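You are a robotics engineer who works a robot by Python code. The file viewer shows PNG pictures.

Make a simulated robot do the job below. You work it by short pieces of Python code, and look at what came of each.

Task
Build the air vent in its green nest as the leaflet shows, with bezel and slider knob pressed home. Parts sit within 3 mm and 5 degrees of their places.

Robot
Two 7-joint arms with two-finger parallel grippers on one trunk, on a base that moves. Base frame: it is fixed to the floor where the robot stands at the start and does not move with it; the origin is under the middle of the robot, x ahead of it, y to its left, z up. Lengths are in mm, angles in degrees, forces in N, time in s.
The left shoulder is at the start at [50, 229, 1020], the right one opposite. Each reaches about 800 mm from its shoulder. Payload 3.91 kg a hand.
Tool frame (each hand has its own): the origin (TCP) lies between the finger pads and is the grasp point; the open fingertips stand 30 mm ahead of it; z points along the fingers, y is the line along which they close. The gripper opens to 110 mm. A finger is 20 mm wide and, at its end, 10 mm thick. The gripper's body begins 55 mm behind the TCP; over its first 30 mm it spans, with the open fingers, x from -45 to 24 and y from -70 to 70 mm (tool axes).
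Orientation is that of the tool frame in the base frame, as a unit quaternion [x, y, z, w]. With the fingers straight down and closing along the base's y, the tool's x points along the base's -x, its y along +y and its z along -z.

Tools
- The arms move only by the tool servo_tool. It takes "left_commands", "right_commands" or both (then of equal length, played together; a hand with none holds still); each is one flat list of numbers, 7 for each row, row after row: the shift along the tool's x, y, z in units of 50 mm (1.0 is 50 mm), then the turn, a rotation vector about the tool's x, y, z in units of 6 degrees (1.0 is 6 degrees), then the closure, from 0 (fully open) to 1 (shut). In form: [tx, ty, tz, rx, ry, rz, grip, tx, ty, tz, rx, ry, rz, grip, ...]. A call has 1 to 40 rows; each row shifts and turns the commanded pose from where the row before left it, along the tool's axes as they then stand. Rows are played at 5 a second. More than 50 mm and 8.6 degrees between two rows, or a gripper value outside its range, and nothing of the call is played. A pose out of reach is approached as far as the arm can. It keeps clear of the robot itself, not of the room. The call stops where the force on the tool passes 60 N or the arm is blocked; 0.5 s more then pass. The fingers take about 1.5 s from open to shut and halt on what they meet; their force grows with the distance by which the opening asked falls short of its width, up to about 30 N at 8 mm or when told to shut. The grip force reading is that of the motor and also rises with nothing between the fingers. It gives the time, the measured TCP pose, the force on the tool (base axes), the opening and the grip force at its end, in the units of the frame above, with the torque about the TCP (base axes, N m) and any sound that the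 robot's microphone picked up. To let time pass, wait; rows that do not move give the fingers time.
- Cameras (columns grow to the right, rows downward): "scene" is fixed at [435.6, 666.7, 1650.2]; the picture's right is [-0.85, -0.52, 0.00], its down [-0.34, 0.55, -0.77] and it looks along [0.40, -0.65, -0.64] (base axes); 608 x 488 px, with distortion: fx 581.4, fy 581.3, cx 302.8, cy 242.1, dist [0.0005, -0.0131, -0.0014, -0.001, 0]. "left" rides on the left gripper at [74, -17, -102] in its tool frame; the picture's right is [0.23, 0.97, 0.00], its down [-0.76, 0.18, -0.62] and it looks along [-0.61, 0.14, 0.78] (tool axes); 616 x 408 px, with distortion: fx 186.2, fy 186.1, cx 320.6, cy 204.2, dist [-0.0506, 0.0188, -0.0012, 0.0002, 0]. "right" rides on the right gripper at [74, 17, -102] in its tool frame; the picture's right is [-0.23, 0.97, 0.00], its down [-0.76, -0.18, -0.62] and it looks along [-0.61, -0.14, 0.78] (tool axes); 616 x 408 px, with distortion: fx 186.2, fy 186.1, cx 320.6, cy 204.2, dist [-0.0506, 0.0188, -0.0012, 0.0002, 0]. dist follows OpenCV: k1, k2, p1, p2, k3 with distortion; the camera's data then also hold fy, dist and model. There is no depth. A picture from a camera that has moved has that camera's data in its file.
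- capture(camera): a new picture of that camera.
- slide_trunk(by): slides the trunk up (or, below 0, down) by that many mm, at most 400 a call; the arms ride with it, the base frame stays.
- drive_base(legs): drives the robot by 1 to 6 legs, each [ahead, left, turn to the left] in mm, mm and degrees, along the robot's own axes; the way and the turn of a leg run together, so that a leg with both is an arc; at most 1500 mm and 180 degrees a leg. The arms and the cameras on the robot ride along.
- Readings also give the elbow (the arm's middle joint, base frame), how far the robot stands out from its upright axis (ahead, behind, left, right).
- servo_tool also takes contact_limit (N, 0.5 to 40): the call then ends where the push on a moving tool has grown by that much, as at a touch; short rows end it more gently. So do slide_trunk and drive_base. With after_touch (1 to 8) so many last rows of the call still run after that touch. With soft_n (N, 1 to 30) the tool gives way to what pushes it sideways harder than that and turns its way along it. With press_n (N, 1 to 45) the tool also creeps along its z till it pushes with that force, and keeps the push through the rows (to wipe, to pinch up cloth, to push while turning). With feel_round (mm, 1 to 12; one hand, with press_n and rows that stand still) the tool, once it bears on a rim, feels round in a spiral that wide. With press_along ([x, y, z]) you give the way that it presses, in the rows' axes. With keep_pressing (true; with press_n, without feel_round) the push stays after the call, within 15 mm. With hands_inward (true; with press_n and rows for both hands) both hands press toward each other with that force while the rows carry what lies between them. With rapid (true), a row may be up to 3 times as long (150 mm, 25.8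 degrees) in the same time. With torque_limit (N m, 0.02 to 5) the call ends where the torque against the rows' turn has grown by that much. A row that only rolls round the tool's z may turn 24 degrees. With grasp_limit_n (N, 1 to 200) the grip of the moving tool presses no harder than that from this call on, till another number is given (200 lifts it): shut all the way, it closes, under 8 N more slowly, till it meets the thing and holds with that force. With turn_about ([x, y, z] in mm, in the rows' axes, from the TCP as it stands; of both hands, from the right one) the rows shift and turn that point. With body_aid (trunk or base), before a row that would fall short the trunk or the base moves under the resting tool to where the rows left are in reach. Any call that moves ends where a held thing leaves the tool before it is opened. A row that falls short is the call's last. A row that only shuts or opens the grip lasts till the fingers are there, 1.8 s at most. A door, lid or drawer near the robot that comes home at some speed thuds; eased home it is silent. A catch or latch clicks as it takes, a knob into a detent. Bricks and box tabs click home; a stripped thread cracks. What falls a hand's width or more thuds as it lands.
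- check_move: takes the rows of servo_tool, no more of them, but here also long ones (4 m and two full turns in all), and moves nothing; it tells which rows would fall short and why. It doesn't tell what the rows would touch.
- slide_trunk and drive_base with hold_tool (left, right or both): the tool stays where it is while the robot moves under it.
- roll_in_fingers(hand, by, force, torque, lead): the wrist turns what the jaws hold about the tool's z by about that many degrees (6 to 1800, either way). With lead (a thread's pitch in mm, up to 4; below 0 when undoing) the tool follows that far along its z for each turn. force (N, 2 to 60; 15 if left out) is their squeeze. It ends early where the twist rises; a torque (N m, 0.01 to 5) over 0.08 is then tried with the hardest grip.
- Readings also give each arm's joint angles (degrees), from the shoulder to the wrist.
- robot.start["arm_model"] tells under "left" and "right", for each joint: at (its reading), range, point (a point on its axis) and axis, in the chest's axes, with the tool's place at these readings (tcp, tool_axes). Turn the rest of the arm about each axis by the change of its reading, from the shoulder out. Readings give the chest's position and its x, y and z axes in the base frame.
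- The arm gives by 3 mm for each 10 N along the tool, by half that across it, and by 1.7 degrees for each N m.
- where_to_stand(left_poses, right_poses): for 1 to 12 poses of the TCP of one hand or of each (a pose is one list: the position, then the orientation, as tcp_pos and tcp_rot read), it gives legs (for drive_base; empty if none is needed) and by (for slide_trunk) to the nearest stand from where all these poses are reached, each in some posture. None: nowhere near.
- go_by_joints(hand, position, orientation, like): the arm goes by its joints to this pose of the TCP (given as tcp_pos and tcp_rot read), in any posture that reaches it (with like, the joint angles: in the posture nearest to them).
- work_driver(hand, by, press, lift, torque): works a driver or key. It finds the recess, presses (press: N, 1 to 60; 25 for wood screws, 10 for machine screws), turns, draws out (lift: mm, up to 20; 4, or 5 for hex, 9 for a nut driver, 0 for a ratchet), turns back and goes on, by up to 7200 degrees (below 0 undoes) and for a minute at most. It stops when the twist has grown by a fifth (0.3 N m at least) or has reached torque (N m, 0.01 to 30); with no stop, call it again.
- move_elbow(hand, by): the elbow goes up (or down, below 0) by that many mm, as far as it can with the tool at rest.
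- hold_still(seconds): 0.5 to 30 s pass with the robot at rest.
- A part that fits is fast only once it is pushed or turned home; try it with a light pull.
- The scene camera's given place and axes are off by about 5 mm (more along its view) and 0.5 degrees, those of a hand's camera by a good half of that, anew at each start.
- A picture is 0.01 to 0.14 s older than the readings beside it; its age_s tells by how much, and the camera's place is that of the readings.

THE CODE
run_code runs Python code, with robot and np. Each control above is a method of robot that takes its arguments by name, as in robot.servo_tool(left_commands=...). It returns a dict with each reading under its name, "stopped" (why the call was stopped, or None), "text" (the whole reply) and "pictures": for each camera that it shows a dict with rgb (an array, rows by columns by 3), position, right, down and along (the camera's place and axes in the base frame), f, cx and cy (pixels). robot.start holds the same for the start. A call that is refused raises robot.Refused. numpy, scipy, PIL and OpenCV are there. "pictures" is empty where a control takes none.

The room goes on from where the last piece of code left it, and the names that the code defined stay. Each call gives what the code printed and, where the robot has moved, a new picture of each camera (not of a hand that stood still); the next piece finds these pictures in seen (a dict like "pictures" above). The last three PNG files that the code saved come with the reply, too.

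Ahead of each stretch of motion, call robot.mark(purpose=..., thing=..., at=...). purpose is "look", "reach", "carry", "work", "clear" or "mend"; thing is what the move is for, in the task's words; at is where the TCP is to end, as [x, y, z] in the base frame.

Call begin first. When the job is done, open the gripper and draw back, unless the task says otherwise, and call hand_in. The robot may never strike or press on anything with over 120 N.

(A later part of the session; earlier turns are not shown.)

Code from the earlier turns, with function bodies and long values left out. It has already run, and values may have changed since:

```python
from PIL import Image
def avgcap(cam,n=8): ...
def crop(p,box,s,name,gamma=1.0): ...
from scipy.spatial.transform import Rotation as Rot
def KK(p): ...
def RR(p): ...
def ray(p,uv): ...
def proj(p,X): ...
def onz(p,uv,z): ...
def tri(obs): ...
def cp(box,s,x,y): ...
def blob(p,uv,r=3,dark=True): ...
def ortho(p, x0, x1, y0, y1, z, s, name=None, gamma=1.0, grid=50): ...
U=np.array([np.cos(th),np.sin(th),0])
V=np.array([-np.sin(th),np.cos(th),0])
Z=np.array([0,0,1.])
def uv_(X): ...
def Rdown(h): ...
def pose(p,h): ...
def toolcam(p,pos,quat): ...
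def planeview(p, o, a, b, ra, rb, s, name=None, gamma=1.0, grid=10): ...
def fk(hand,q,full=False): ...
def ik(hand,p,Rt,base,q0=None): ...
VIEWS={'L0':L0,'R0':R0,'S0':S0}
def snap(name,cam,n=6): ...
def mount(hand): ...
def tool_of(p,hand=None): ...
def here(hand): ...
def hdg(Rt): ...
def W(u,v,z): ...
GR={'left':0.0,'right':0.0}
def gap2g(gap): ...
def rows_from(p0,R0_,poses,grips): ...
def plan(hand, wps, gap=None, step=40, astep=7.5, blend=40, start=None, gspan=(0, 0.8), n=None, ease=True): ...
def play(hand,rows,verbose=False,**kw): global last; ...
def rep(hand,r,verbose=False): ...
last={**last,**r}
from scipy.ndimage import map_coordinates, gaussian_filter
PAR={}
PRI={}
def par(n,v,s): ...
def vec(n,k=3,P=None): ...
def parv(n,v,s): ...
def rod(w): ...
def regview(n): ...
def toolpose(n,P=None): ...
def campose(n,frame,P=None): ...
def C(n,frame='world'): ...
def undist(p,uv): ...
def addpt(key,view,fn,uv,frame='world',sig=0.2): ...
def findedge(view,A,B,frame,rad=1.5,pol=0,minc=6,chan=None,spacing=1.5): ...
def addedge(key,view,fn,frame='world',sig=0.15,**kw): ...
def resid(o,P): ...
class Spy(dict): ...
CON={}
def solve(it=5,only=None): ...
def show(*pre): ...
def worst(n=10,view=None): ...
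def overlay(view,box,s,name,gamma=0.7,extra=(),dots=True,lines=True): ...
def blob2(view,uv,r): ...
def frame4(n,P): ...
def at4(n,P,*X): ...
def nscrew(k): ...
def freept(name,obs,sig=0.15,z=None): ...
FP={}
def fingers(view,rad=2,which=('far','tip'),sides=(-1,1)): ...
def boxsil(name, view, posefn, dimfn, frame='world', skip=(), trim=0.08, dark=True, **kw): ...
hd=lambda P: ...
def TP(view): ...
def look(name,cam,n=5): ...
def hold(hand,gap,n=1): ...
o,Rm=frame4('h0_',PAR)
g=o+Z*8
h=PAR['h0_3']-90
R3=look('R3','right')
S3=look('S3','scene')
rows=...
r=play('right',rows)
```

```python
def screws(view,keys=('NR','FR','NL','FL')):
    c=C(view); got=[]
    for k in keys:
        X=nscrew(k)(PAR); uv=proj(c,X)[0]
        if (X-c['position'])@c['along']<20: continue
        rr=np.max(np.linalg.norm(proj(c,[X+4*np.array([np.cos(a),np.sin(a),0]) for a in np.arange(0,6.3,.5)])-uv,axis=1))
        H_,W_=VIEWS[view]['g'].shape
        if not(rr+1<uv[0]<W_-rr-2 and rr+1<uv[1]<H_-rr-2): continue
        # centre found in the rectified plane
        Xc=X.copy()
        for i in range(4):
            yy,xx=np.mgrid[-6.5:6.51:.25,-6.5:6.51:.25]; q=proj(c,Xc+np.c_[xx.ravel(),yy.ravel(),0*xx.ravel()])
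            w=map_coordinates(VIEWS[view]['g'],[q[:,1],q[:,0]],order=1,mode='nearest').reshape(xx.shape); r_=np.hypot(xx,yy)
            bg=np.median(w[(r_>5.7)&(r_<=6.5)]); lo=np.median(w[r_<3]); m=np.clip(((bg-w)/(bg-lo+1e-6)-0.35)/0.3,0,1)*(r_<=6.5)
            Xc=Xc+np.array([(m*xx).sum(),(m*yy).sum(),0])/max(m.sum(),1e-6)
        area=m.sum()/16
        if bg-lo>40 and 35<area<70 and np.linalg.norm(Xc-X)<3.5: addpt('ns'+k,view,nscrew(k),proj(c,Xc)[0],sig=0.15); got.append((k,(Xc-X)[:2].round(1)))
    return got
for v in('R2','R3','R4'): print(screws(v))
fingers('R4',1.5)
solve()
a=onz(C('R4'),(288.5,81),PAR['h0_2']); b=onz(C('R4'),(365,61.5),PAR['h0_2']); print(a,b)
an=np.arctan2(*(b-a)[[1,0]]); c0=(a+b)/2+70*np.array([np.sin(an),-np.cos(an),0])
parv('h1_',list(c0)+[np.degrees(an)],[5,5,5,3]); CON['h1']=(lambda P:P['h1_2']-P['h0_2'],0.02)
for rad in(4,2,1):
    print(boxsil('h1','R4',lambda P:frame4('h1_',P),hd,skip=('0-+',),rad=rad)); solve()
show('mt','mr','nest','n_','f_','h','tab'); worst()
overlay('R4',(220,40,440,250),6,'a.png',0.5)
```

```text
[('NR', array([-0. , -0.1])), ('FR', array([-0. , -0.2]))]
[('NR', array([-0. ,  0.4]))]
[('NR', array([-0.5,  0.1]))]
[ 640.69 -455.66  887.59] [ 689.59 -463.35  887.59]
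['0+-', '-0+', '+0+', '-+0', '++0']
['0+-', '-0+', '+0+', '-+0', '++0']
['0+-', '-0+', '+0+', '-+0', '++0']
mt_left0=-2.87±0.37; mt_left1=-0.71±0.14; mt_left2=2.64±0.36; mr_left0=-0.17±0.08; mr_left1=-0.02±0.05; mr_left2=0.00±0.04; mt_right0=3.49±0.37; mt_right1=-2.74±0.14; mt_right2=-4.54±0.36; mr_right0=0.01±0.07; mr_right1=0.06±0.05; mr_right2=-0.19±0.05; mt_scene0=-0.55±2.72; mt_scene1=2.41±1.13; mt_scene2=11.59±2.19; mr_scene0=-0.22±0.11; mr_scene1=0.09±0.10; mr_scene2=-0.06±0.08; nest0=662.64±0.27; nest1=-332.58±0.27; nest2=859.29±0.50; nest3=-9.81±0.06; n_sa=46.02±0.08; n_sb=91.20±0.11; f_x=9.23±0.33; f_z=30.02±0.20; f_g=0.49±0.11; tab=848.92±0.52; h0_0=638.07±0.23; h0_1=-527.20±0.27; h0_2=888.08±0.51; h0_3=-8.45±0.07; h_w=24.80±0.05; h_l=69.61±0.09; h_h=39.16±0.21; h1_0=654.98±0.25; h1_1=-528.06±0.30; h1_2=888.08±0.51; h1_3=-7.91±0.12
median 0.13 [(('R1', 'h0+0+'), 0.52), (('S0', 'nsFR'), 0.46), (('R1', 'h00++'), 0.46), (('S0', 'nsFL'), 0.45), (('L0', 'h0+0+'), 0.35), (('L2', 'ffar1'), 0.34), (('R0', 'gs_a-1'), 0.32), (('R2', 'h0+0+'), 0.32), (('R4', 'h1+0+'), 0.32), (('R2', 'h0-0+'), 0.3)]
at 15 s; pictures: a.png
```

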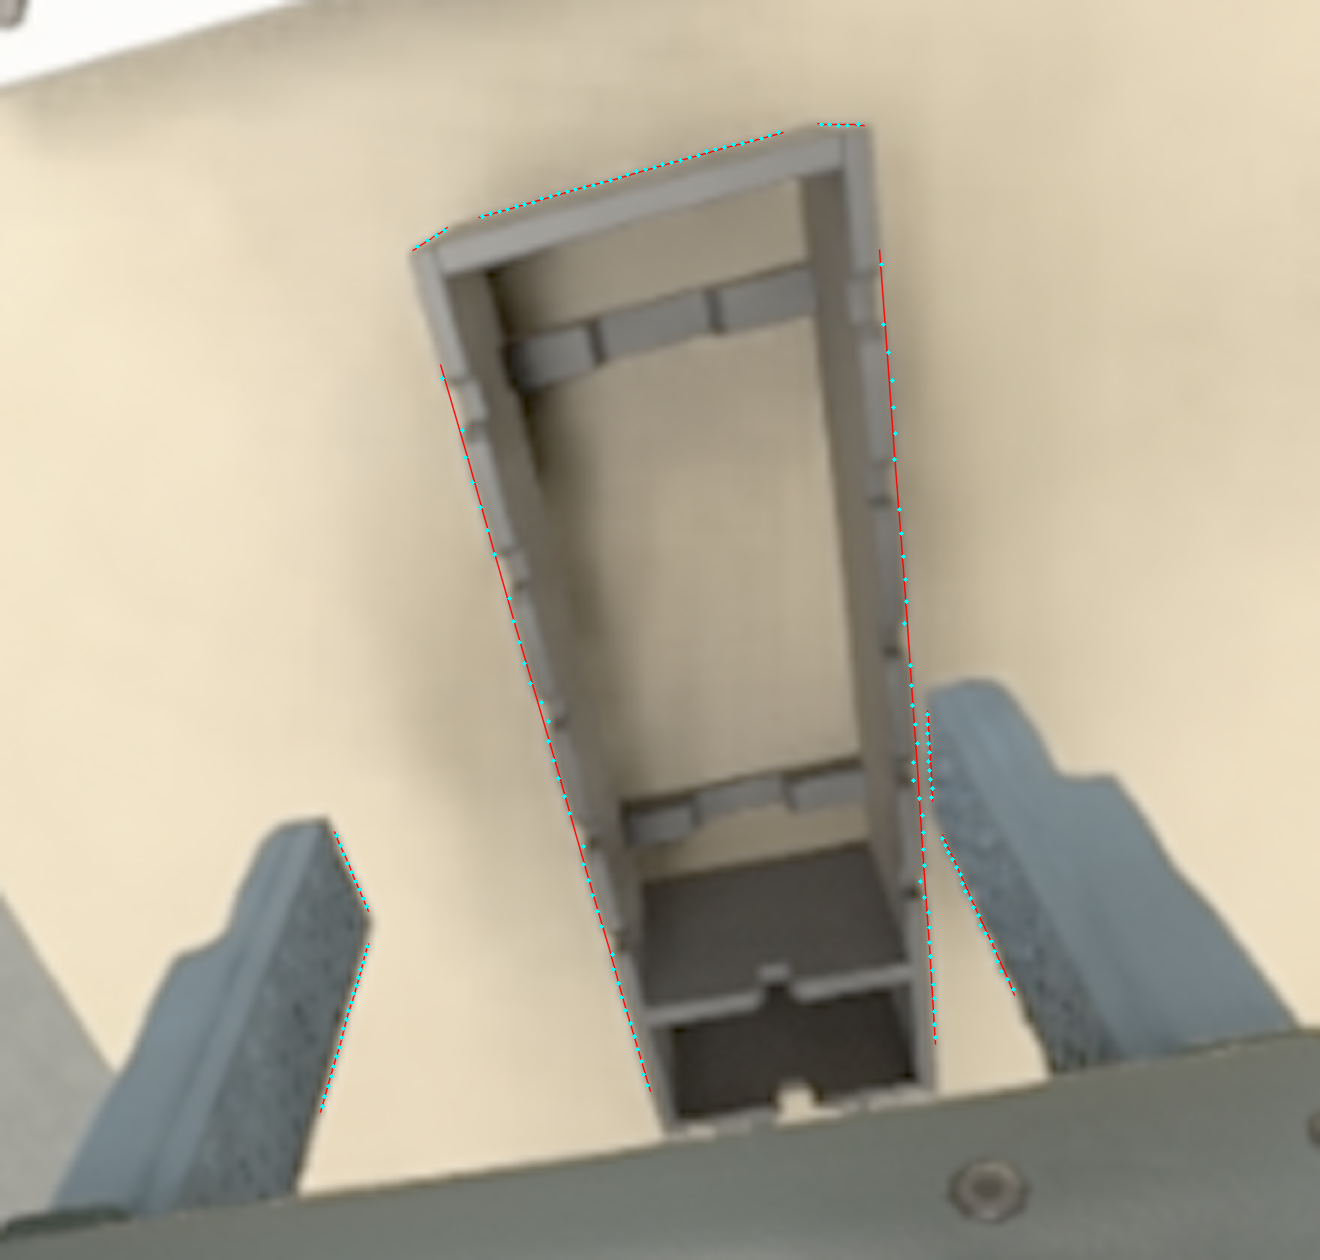

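```python
def apply_rows(pose,rows):
    p,Rc=np.array(pose[0],float),pose[1]
    for q in np.array(rows).reshape(-1,7):
        p=p+Rc.apply(q[:3]*50); Rc=Rc*Rot.from_rotvec(np.radians(q[3:6]*6))
    return p,Rc
CMD={}
c_=apply_rows((np.array([640,-522,975.]),Rdown(-98)),plan('right',[(g+Z*35,h),(g,h)],gap=66,step=25,start=TP('R2')))
CMD['right']=apply_rows(c_,rows); CMD['left']=(np.array([990,-101,950.]),Rdown(4))
print(CMD['right'][0],hdg(CMD['right'][1]),TP('R4')[0],hdg(TP('R4')[1]))
def play(hand,rows,verbose=False,**kw):
    global last
    r=robot.servo_tool(**{hand+'_commands':[float(x) for x in rows]},**kw); GR[hand]=rows[-1]
    last={**last,**r}; CMD[hand]=apply_rows(CMD[hand],rows); rep(hand,r,verbose)
    print('   cmd',CMD[hand][0],hdg(CMD[hand][1])); return r
def chain(hand,legs):
    # legs: list of (waypoints, options); one list of rows from the commanded pose
    st=CMD[hand]; rows=[]; g0=GR[hand]
    for wps,kw in legs:
        rw=plan(hand,wps,start=st,**kw); st=apply_rows(st,rw); rows+=rw; GR[hand]=rw[-1]
    GR[hand]=g0; return rows
o,Rm=frame4('h1_',PAR); g=o+Z*8; h=PAR['h1_3']-90
robot.mark(purpose='mend',thing='air vent housing',at=list(map(float,g+Z*28)))
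r=play('right',chain('right',[([(g+Z*28,h)],dict(step=9))]))
robot.mark(purpose='reach',thing='air vent housing',at=list(map(float,g)))
r=play('right',chain('right',[([(g,h)],dict(step=5,ease=False))]),contact_limit=5)
R5=look('R5','right')
```

```text
[ 637.73 -527.31  923.1 ] [-98.32   0.07  -0.21] [ 639.33 -526.83  923.37] [-98.11   0.08  -0.08]
right t 16.0 camtool [ 656.51 -527.17  925.98] uvz [ 735.95 -409.02  925.98] hdg [-98.19   0.13  -0.17] | tcp [657.1, -528.0, 924.3] F [0.2, 0.3, -0.3] M [0.01, -0.02, -0.02] gap 81.5 0.0 q [100.9, 58.0, -103.8, 116.6, -86.7, 83.4, -39.5] chestz 1119.5 STOP None ["right joints allow a turn about the tool's z of: [210.0, -130.0]"]
   cmd [ 654.98 -528.06  924.08] [-97.91   0.     0.  ]
right t 17.7 camtool [ 655.33 -526.79  897.12] uvz [ 734.72 -408.84  897.12] hdg [-98.22   0.17  -0.14] | tcp [656.6, -527.9, 897.2] F [0.2, 0.0, 0.6] M [-0.02, 0.0, -0.06] gap 81.5 0.1 q [97.5, 57.8, -105.3, 116.6, -90.3, 80.2, -38.9] chestz 1119.4 STOP None ["right joints allow a turn about the tool's z of: [210.0, -130.0]"]
   cmd [ 654.98 -528.06  896.08] [-97.91   0.     0.  ]
at 18 s; pictures: scene, right
```

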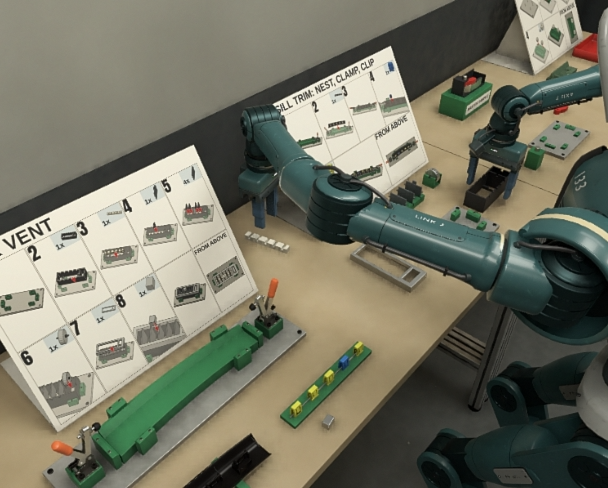

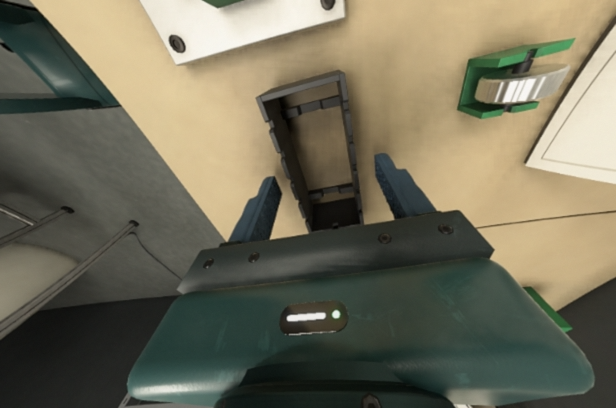

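```python
r=play('right',hold('right',0),grasp_limit_n=20)
R6=look('R6','right')
for v in('R5','R6'): print(screws(v))
fingers('R5',1.5); solve()
boxsil('h1','R5',lambda P:frame4('h1_',P),hd,skip=('0-+',),rad=1.5,trim={'-0+':(0.2,0.95),'+0+':(0.2,0.95)})
# a held thing: pose in the tool frame = nominal axes * small rotation
def held(n,R0_):
    return lambda P:(vec(n+'t',3,P),rod(vec(n+'r',3,P))@R0_)
Rh=Rdown(-90).inv().as_matrix()
parv('hh_t',[0,0,9],3); parv('hh_r',[0,0,0],0.5); hh=held('hh_',Rh)
for rad in(3,1.5):
    print(boxsil('hh','R6',hh,hd,'tool',skip=('0-+',),rad=rad,trim={'-0+':(0.62,0.97),'+0+':(0.62,0.97)})); solve()
show('mt','nest','hh','h_','h1','tab'); worst(view='R6'); worst(view='R5')
print(TP('R6')[0],hdg(TP('R6')[1]))
overlay('R6',(220,40,440,250),6,'a.png',0.5)
crop(R6,(440,20,590,135),9,'b.png',0.7)
```

```text
right t 19.3 camtool [ 655.39 -526.8   897.13] uvz [ 734.78 -408.84  897.13] hdg [-98.21   0.17  -0.16] | tcp [656.6, -527.9, 897.2] F [-0.4, -0.5, -0.1] M [0.0, 0.05, 0.0] gap 49.6 18.0 q [97.5, 57.7, -105.3, 116.6, -90.2, 80.2, -38.9] chestz 1119.4 STOP None ["right joints allow a turn about the tool's z of: [210.0, -130.0]"]
   cmd [ 654.98 -528.06  896.08] [-97.91   0.     0.  ]
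[('NR', array([1.2, 0.2]))]
[('NR', array([1. , 0.2]))]
['0+-', '-0+', '+0+', '-+0', '++0']
['0+-', '-0+', '+0+', '-+0', '++0']
mt_left0=-3.05±0.35; mt_left1=-0.69±0.14; mt_left2=2.79±0.35; mt_right0=3.30±0.34; mt_right1=-2.76±0.14; mt_right2=-4.39±0.35; mt_scene0=-0.34±2.71; mt_scene1=2.53±1.09; mt_scene2=11.81±2.17; nest0=663.02±0.24; nest1=-332.68±0.26; nest2=859.12±0.46; nest3=-9.81±0.06; tab=848.79±0.48; h_w=24.82±0.05; h_l=69.56±0.09; h_h=39.32±0.21; h1_0=655.38±0.19; h1_1=-528.11±0.28; h1_2=888.11±0.47; h1_3=-7.84±0.09; hh_t0=-0.77±0.29; hh_t1=-0.14±0.13; hh_t2=8.40±0.46; hh_r0=-0.15±0.24; hh_r1=0.05±0.15; hh_r2=-0.19±0.13
median 0.12 [(('R6', 'hh+0+'), 0.57), (('R6', 'hh-0+'), 0.23), (('R6', 'hh-+0'), 0.12), (('R6', 'hh0+-'), 0.11), (('R6', 'hh++0'), 0.04), (('R6', 'nsNR'), 0.03)]
median 0.11 [(('R5', 'h1-0+'), 0.36), (('R5', 'h1+0+'), 0.32), (('R5', 'ffar1'), 0.2), (('R5', 'ftip1'), 0.15), (('R5', 'h10+-'), 0.13), (('R5', 'h1-+0'), 0.1), (('R5', 'ffar-1'), 0.09), (('R5', 'ftip-1'), 0.07), (('R5', 'nsNR'), 0.05), (('R5', 'h1++0'), 0.04)]
[ 655.61 -527.51  897.33] [-98.14   0.14  -0.08]
at 19 s; pictures: scene, right, a.png, b.png
```

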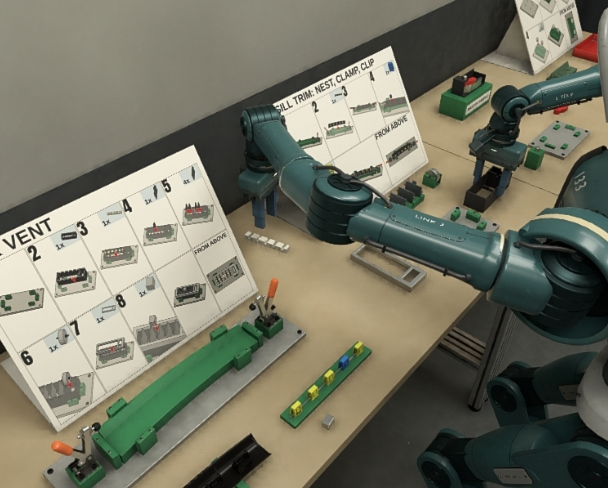

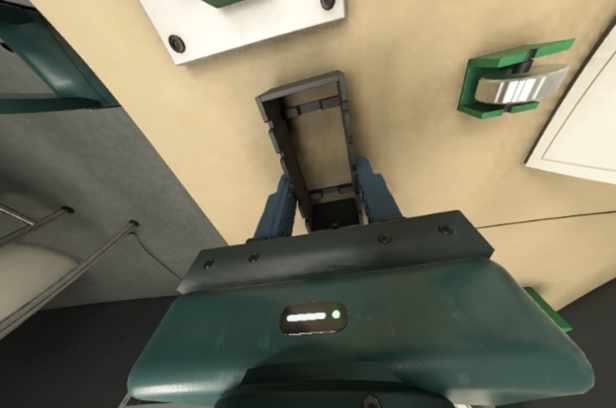

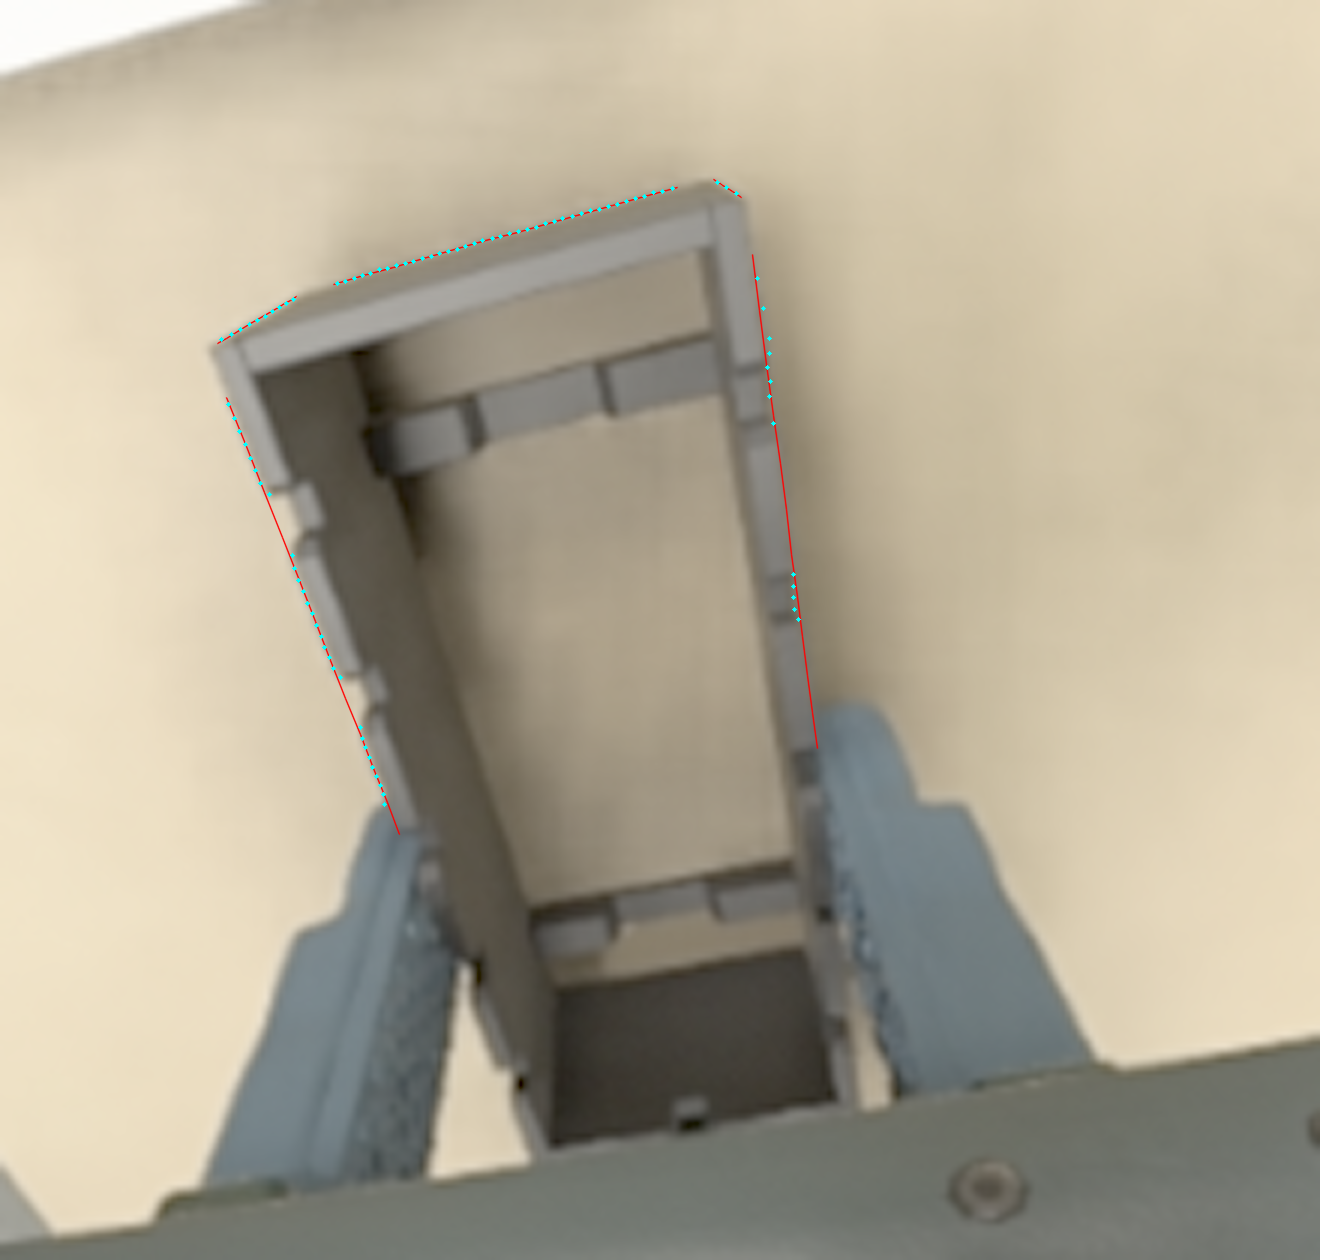

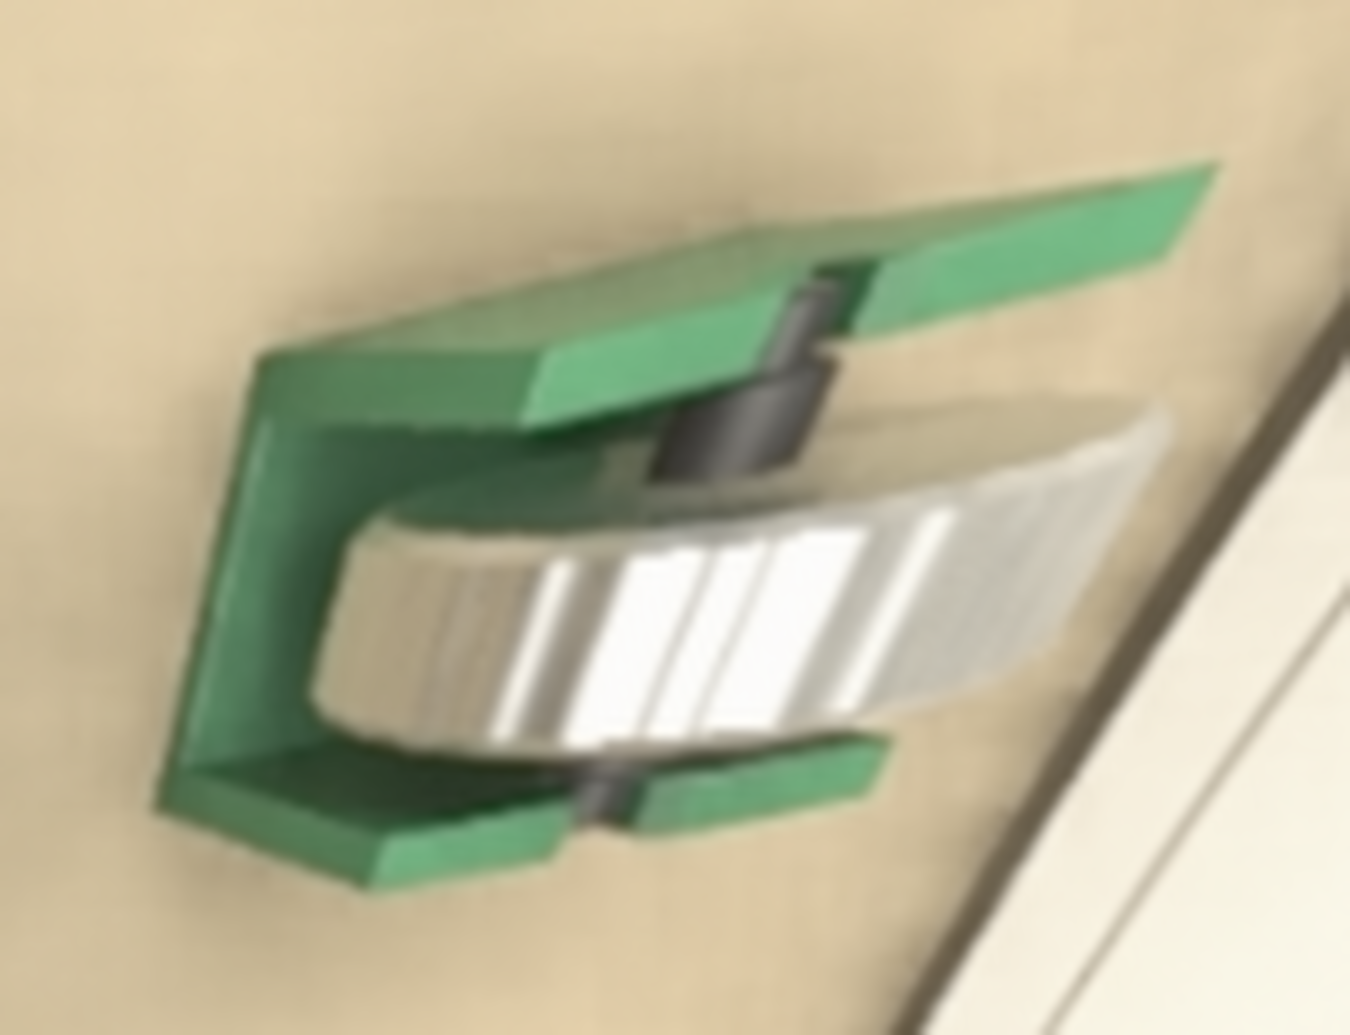

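```python
def tool_for(objpose,heldpose):
    o,Ro=objpose; t,Rr=heldpose; Rt=Ro@Rr.T
    return o-Rt@t,Rot.from_matrix(Rt)
def flat(Rt): return Rdown(hdg(Rt)[0])
o,Rm=frame4('nest',PAR)
pt,Rt=tool_for((np.array([o[0],o[1],881+40]),Rm),hh(PAR)); print(pt,hdg(Rt))
off=np.array([0.9,0.5,0.9]); pt=pt-off; h=hdg(Rt)[0]
p0=CMD['right'][0]
robot.mark(purpose='carry',thing='air vent housing',at=[float(pt[0]),float(pt[1]),906.0])
r=play('right',chain('right',[([(p0+Z*58,CMD['right'][1]),(np.r_[pt[:2],954],h),(pt,h)],dict(step=32,blend=30))]))
R7=look('R7','right')
print(screws('R7'))
boxsil('hh','R7',hh,hd,'tool',skip=('0-+',),rad=1.5,trim={'-0+':(0.62,0.97),'+0+':(0.62,0.97)})
solve(); show('mt','nest','hh','h_','tab'); worst(view='R7')
def rel(view,heldfn,ref):
    t,Rt=toolpose(view); ht,hR=heldfn(PAR); o,Rm=ref
    return Rm.T@(t+Rt@ht-o), Rot.from_matrix(Rm.T@Rt@hR).as_euler('xyz',degrees=True)
print(rel('R7',hh,frame4('nest',PAR)))
overlay('R7',(170,10,470,250),5,'a.png',0.6)
```

```text
[ 663.31 -331.94  929.4 ] [-99.99  -0.05  -0.15]
right t 21.9 camtool [ 662.71 -332.55  928.45] uvz [ 709.27 -216.14  928.45] hdg [-100.18   -0.22    0.09] | tcp [663.3, -333.6, 927.6] F [-0.2, 0.2, -0.6] M [0.0, 0.01, 0.0] gap 49.6 17.3 q [100.2, 25.6, -100.7, 116.2, -84.5, 80.5, -5.9] chestz 1119.7 STOP None ["right joints allow a turn about the tool's z of: [180.0, -160.0]"]
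   cmd [ 662.41 -332.44  928.5 ] [-99.99   0.     0.  ]
[('NL', array([ 0.7, -0.8])), ('FL', array([ 0.6, -0.7]))]
mt_left0=-3.00±0.34; mt_left1=-0.67±0.14; mt_left2=2.83±0.35; mt_right0=3.33±0.33; mt_right1=-2.72±0.14; mt_right2=-4.38±0.35; mt_scene0=0.38±2.69; mt_scene1=2.18±1.06; mt_scene2=11.59±2.17; nest0=663.19±0.20; nest1=-332.88±0.24; nest2=859.23±0.45; nest3=-9.84±0.05; tab=848.88±0.47; h_w=24.80±0.05; h_l=69.55±0.09; h_h=39.34±0.21; hh_t0=-0.76±0.28; hh_t1=-0.01±0.09; hh_t2=8.37±0.44; hh_r0=-0.05±0.18; hh_r1=0.02±0.12; hh_r2=-0.25±0.10
median 0.1 [(('R7', 'hh+0+'), 0.5), (('R7', 'hh-0+'), 0.31), (('R7', 'hh-+0'), 0.11), (('R7', 'hh0+-'), 0.1), (('R7', 'hh++0'), 0.07), (('R7', 'nsNL'), 0.05), (('R7', 'nsFL'), 0.01)]
(array([-0.6 , -0.67, 60.6 ]), array([-0.18, -0.05, -0.04]))
at 22 s; pictures: scene, right, a.png
```

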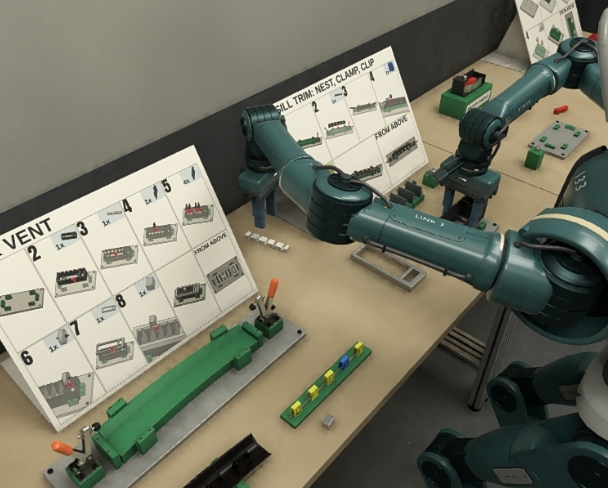

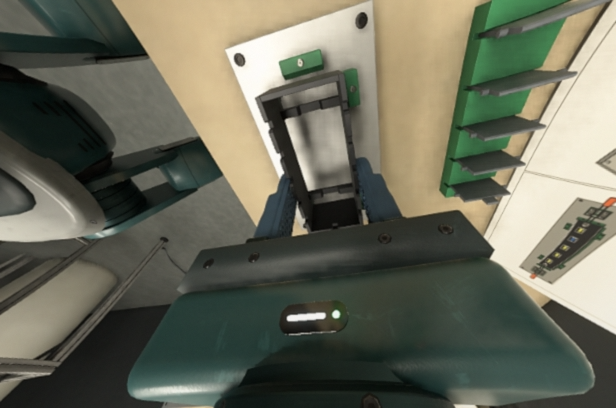

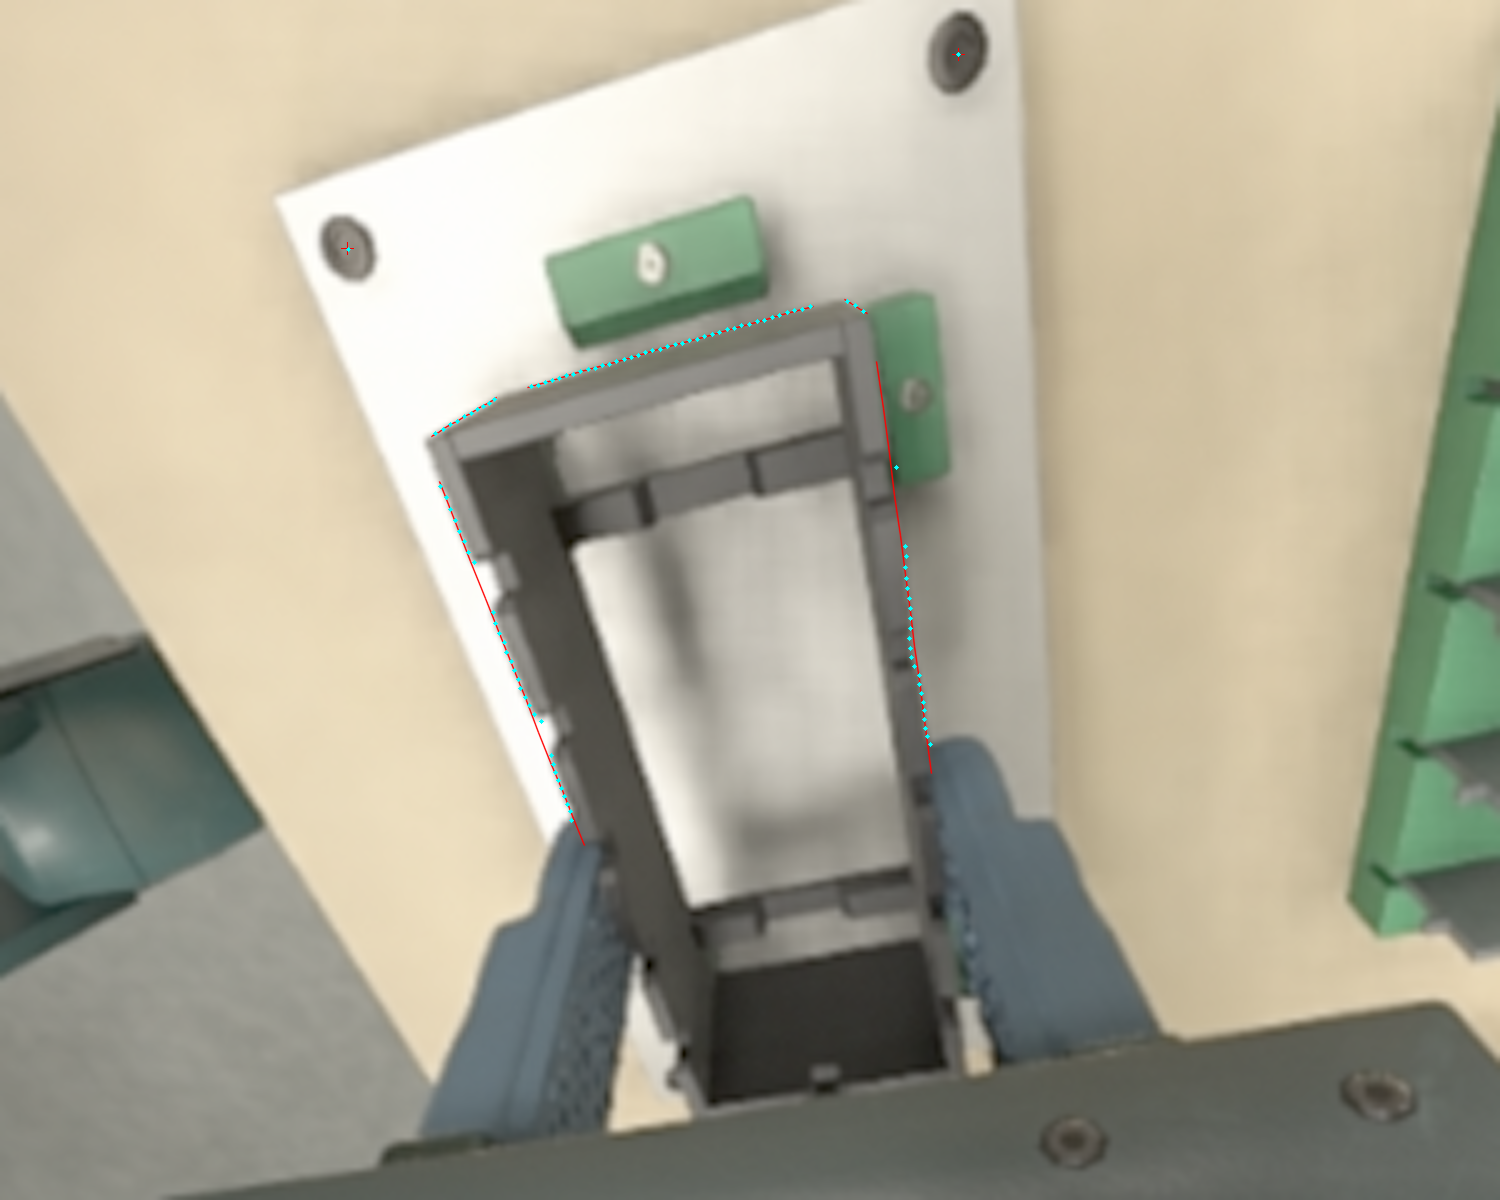

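```python
p0,Rc=CMD['right']; p1=p0+0.6*U+0.6*V
r=play('right',chain('right',[([(p1-Z*3,Rc),(np.r_[p1[:2],902.5],Rc)],dict(step=2.4,ease=False,blend=1))]),contact_limit=4,verbose=True)
R8=look('R8','right'); print(screws('R8')); solve(); print(rel('R8',hh,frame4('nest',PAR)),TP('R8')[0])
```

```text
time: 24.6
left_tcp_pos: [991.7, -101.1, 949.1]
left_tcp_rot: [-0.033, 0.999, 0.0, -0.002]
left_wrist_force: [0.0, 0.4, -0.3]
left_moment: [0.01, -0.01, -0.02]
left_finger_gap: 36.4
left_grip_force: 0.0
left_joint angles: [97.6, 28.0, -103.4, 51.6, -78.5, 86.8, -138.5]
left_elbow: [741.3, 66.8, 1154.2]
right_tcp_pos: [663.6, -331.4, 906.6]
right_tcp_rot: [0.767, 0.642, 0.0, 0.0]
right_wrist_force: [-0.5, -0.8, 1.1]
right_moment: [0.06, -0.02, -0.01]
right_finger_gap: 49.6
right_grip_force: 17.9
right_joint angles: [97.8, 25.0, -102.4, 115.6, -87.5, 78.8, -5.8]
right_elbow: [566.0, -610.5, 1153.1]
right joints allow a turn about the tool's z of: [180.0, -160.0]
trunk travel left (down, up): [-340.0, 163.0]
robot x, y, heading: [330.2, -188.8, -15.7]
stands out: [663.0, 295.0, 422.0, 403.0]
chest position: [330.8, -190.3, 1119.6]
chest axes: [[0.9644, -0.2643, 0.0], [0.2643, 0.9644, 0.0], [0.0, 0.0, 1.0]]
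stopped in row 11 (right hand): the force on the tool changed by as much as was asked; the commanded pose now lies on the row's line, as far along as the tool got
right t 24.6 camtool [ 661.89 -330.37  905.83] uvz [ 708.09 -214.13  905.83] hdg [-100.06    0.07   -0.06] | tcp [663.6, -331.4, 906.6] F [-0.5, -0.8, 1.1] M [0.06, -0.02, -0.01] gap 49.6 17.9 q [97.8, 25.0, -102.4, 115.6, -87.5, 78.8, -5.8] chestz 1119.6 STOP stopped in row 11 (right hand): the force on the tool changed by as much as was asked; the commanded pose now lies on the row's line, as far along as the tool got ["right joints allow a turn about the tool's z of: [180.0, -160.0]", "stopped in row 11 (right hand): the force on the tool changed by as much as was asked; the commanded pose now lies on the row's line, as far along as the tool got"]
   cmd [ 663.1  -331.95  902.5 ] [-99.99   0.     0.  ]
[('NL', array([-1. ,  0.2])), ('FL', array([-1.2,  0.2]))]
(array([ 0.32,  1.09, 38.83]), array([ 0.1 , -0.05,  0.02])) [ 663.54 -331.04  906.37]
at 25 s; pictures: scene, right
```

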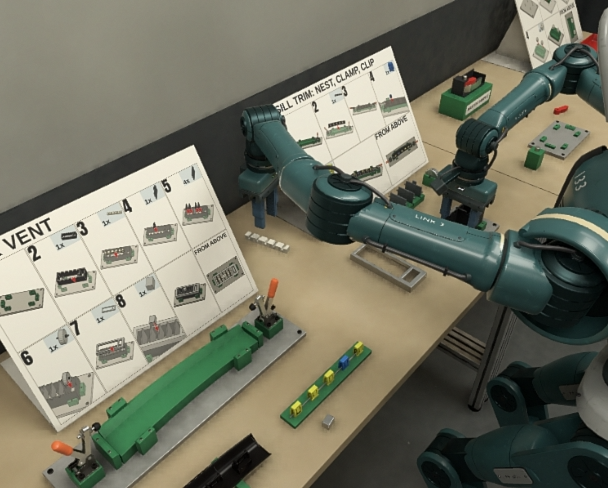

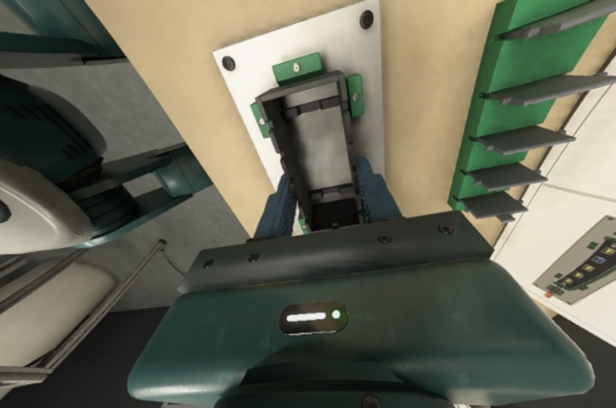

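```python
for n in PRI:
    if n.startswith('vt_'): PRI[n]=(0.0,0.5)
_reg=regview
def regview(n):
    _reg(n)
    if VIEWS[n]['cam']!='scene':
        for i in range(3): PRI[f'vt_{n}_{i}']=(0.0,0.5)
CMD['right']=(np.r_[CMD['right'][0][:2],906.0],CMD['right'][1])
wait=W(855,-400,985)
robot.mark(purpose='clear',thing='air vent housing',at=list(map(float,wait)))
r=play('right',hold('right',76))
R9=look('R9','right')
p0,Rc=CMD['right']
rows=chain('right',[([(p0+Z*32,Rc)],dict(step=11,ease=False)),([(p0+Z*70,Rc),(wait,-9.8)],dict(step=38,gap=30,gspan=(0.25,0.9)))])
print(robot.check_move(right_commands=rows)['text'])
r=play('right',rows)
R10=look('R10','right'); L3=look('L3','left')
```

```text
right t 25.3 camtool [ 661.89 -330.36  905.83] uvz [ 708.09 -214.12  905.83] hdg [-100.06    0.07   -0.06] | tcp [663.6, -331.4, 906.6] F [0.4, -0.5, 0.5] M [0.01, 0.0, 0.02] gap 75.5 0.1 q [97.8, 25.0, -102.4, 115.6, -87.5, 78.8, -5.8] chestz 1119.7 STOP None ["right joints allow a turn about the tool's z of: [180.0, -160.0]"]
   cmd [ 663.1  -331.95  906.  ] [-99.99   0.     0.  ]
every row is in reach
right t 29.4 camtool [ 774.8  -538.18  983.92] uvz [ 854.4  -399.94  983.92] hdg [-9.89  0.12  0.06] | tcp [774.9, -538.9, 985.1] F [0.3, 0.3, 0.1] M [-0.02, -0.04, 0.02] gap 29.5 0.0 q [98.6, 40.6, -92.8, 85.5, -83.7, 93.3, -140.6] chestz 1119.9 STOP None ["right joints allow a turn about the tool's z of: [310.0, -30.0]"]
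   cmd [ 775.38 -538.34  985.  ] [-9.8  0.   0. ]
at 29 s; pictures: scene, right
```

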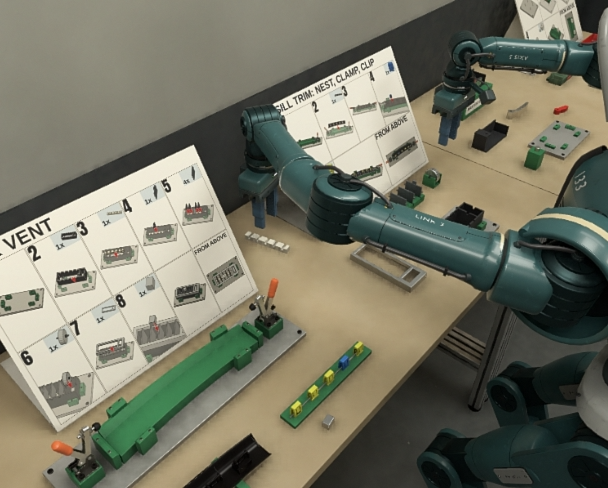

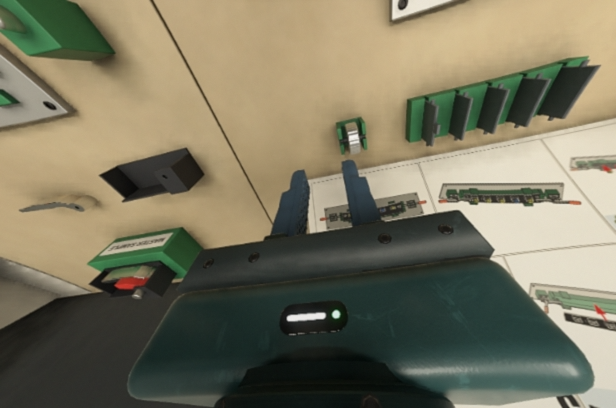

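```python
print(screws('R9'),screws('R10'))
addpt('qFL','R10',FP['qFL'],blob2('R10',proj(C('R10'),FP['qFL'](PAR))[0],9),sig=0.25)
addpt('qS','L3',FP['qS'],blob2('L3',proj(C('L3'),FP['qS'](PAR))[0],8),sig=0.15)
parv('h2_',[663.4,-332.2,898,-9.8],[3,3,3,2]); hp=lambda P:frame4('h2_',P)
print(boxsil('h2','R9',hp,hd,skip=('0-+','+0+'),rad=1.5,trim={'-0+':(0.2,0.97)},dark=None))
def inner(name,view,posefn,frame='world',rad=1.2):
    def E(a,b): return lambda P:tuple(posefn(P)[0]+posefn(P)[1]@np.array(q(P)) for q in (a,b))
    addedge(name+'in_end',view,E(lambda P:(-19,P['h_l']-P['h_t'],0),lambda P:(19,P['h_l']-P['h_t'],0)),frame,rad=rad)
    addedge(name+'partb',view,E(lambda P:(-18,P['h_p'],-P['h_h']),lambda P:(18,P['h_p'],-P['h_h'])),frame,rad=rad)
par('h_t',3,0.3); par('h_p',-39.5,2)
inner('h0','R2',lambda P:frame4('h0_',P)); inner('h1','R4',lambda P:frame4('h1_',P)); inner('h1','R5',lambda P:frame4('h1_',P)); inner('h2','R9',hp)
solve(); show('h2','h_','nest','tab'); worst(view='R9')
b=(270,85)
for k,uvl,uvs in(('nearR',cp(b,11,565,85),cp((235,220),16,872,405)),('nearL',cp(b,11,737,122),cp((235,220),16,830,472)),('farL',cp(b,11,478,1145),cp((235,220),16,157,235)),('farR',cp(b,11,348,1118),cp((235,220),16,215,175))):
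    print(k,tri([(C('L2'),uvl),(C('S0'),uvs)]))
o,Rm=hp(PAR)
a=planeview(C('R9'),o,-Rm[:,1],-Rm[:,0],(-78,50),(-30,30),12,None,0.5,5)
b=planeview(C('R9'),o-Z*(PAR['h_h']-3),-Rm[:,1],-Rm[:,0],(-78,50),(-30,30),12,None,0.5,5)
Image.fromarray(np.vstack([a,b])).save('a.png')
overlay('R9',(220,40,440,250),6,'b.png',0.5)
crop(R10,(395,45,610,155),7,'c.png',0.6)
```

```text
[('NL', array([-0.7,  0.2])), ('FL', array([-0.9,  0.1]))] []
['0+-', '-0+', '-+0', '++0']
nest0=662.80±0.20; nest1=-332.49±0.25; nest2=858.97±0.44; nest3=-9.80±0.05; tab=848.69±0.47; h_w=24.83±0.04; h_l=69.59±0.09; h_h=39.27±0.20; h2_0=663.18±0.23; h2_1=-331.72±0.30; h2_2=897.57±0.53; h2_3=-10.34±0.14; h_t=2.69±0.05; h_p=-40.09±0.17
median 0.2 [(('R9', 'h2-0+'), 0.69), (('R9', 'h20+-'), 0.63), (('R9', 'h2in_end'), 0.3), (('R9', 'h2-+0'), 0.23), (('R9', 'h2partb'), 0.16), (('R9', 'h2++0'), 0.1), (('R9', 'nsFL'), 0.04), (('R9', 'nsNL'), 0.04)]
nearR (array([ 947.07, -115.27,  860.38]), [array([0.67, 4.22]), array([1.56, 0.23])])
nearL (array([ 945.24, -101.33,  859.7 ]), [array([0.4 , 3.61]), array([1.36, 0.24])])
farL (array([1050.69,  -95.19,  856.58]), [array([-0.39,  2.55]), array([1.12, 0.97])])
farR (array([1051.66, -110.09,  856.32]), [array([-0.39,  2.63]), array([1.14, 0.98])])
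at 29 s; pictures: a.png, b.png, c.png
```

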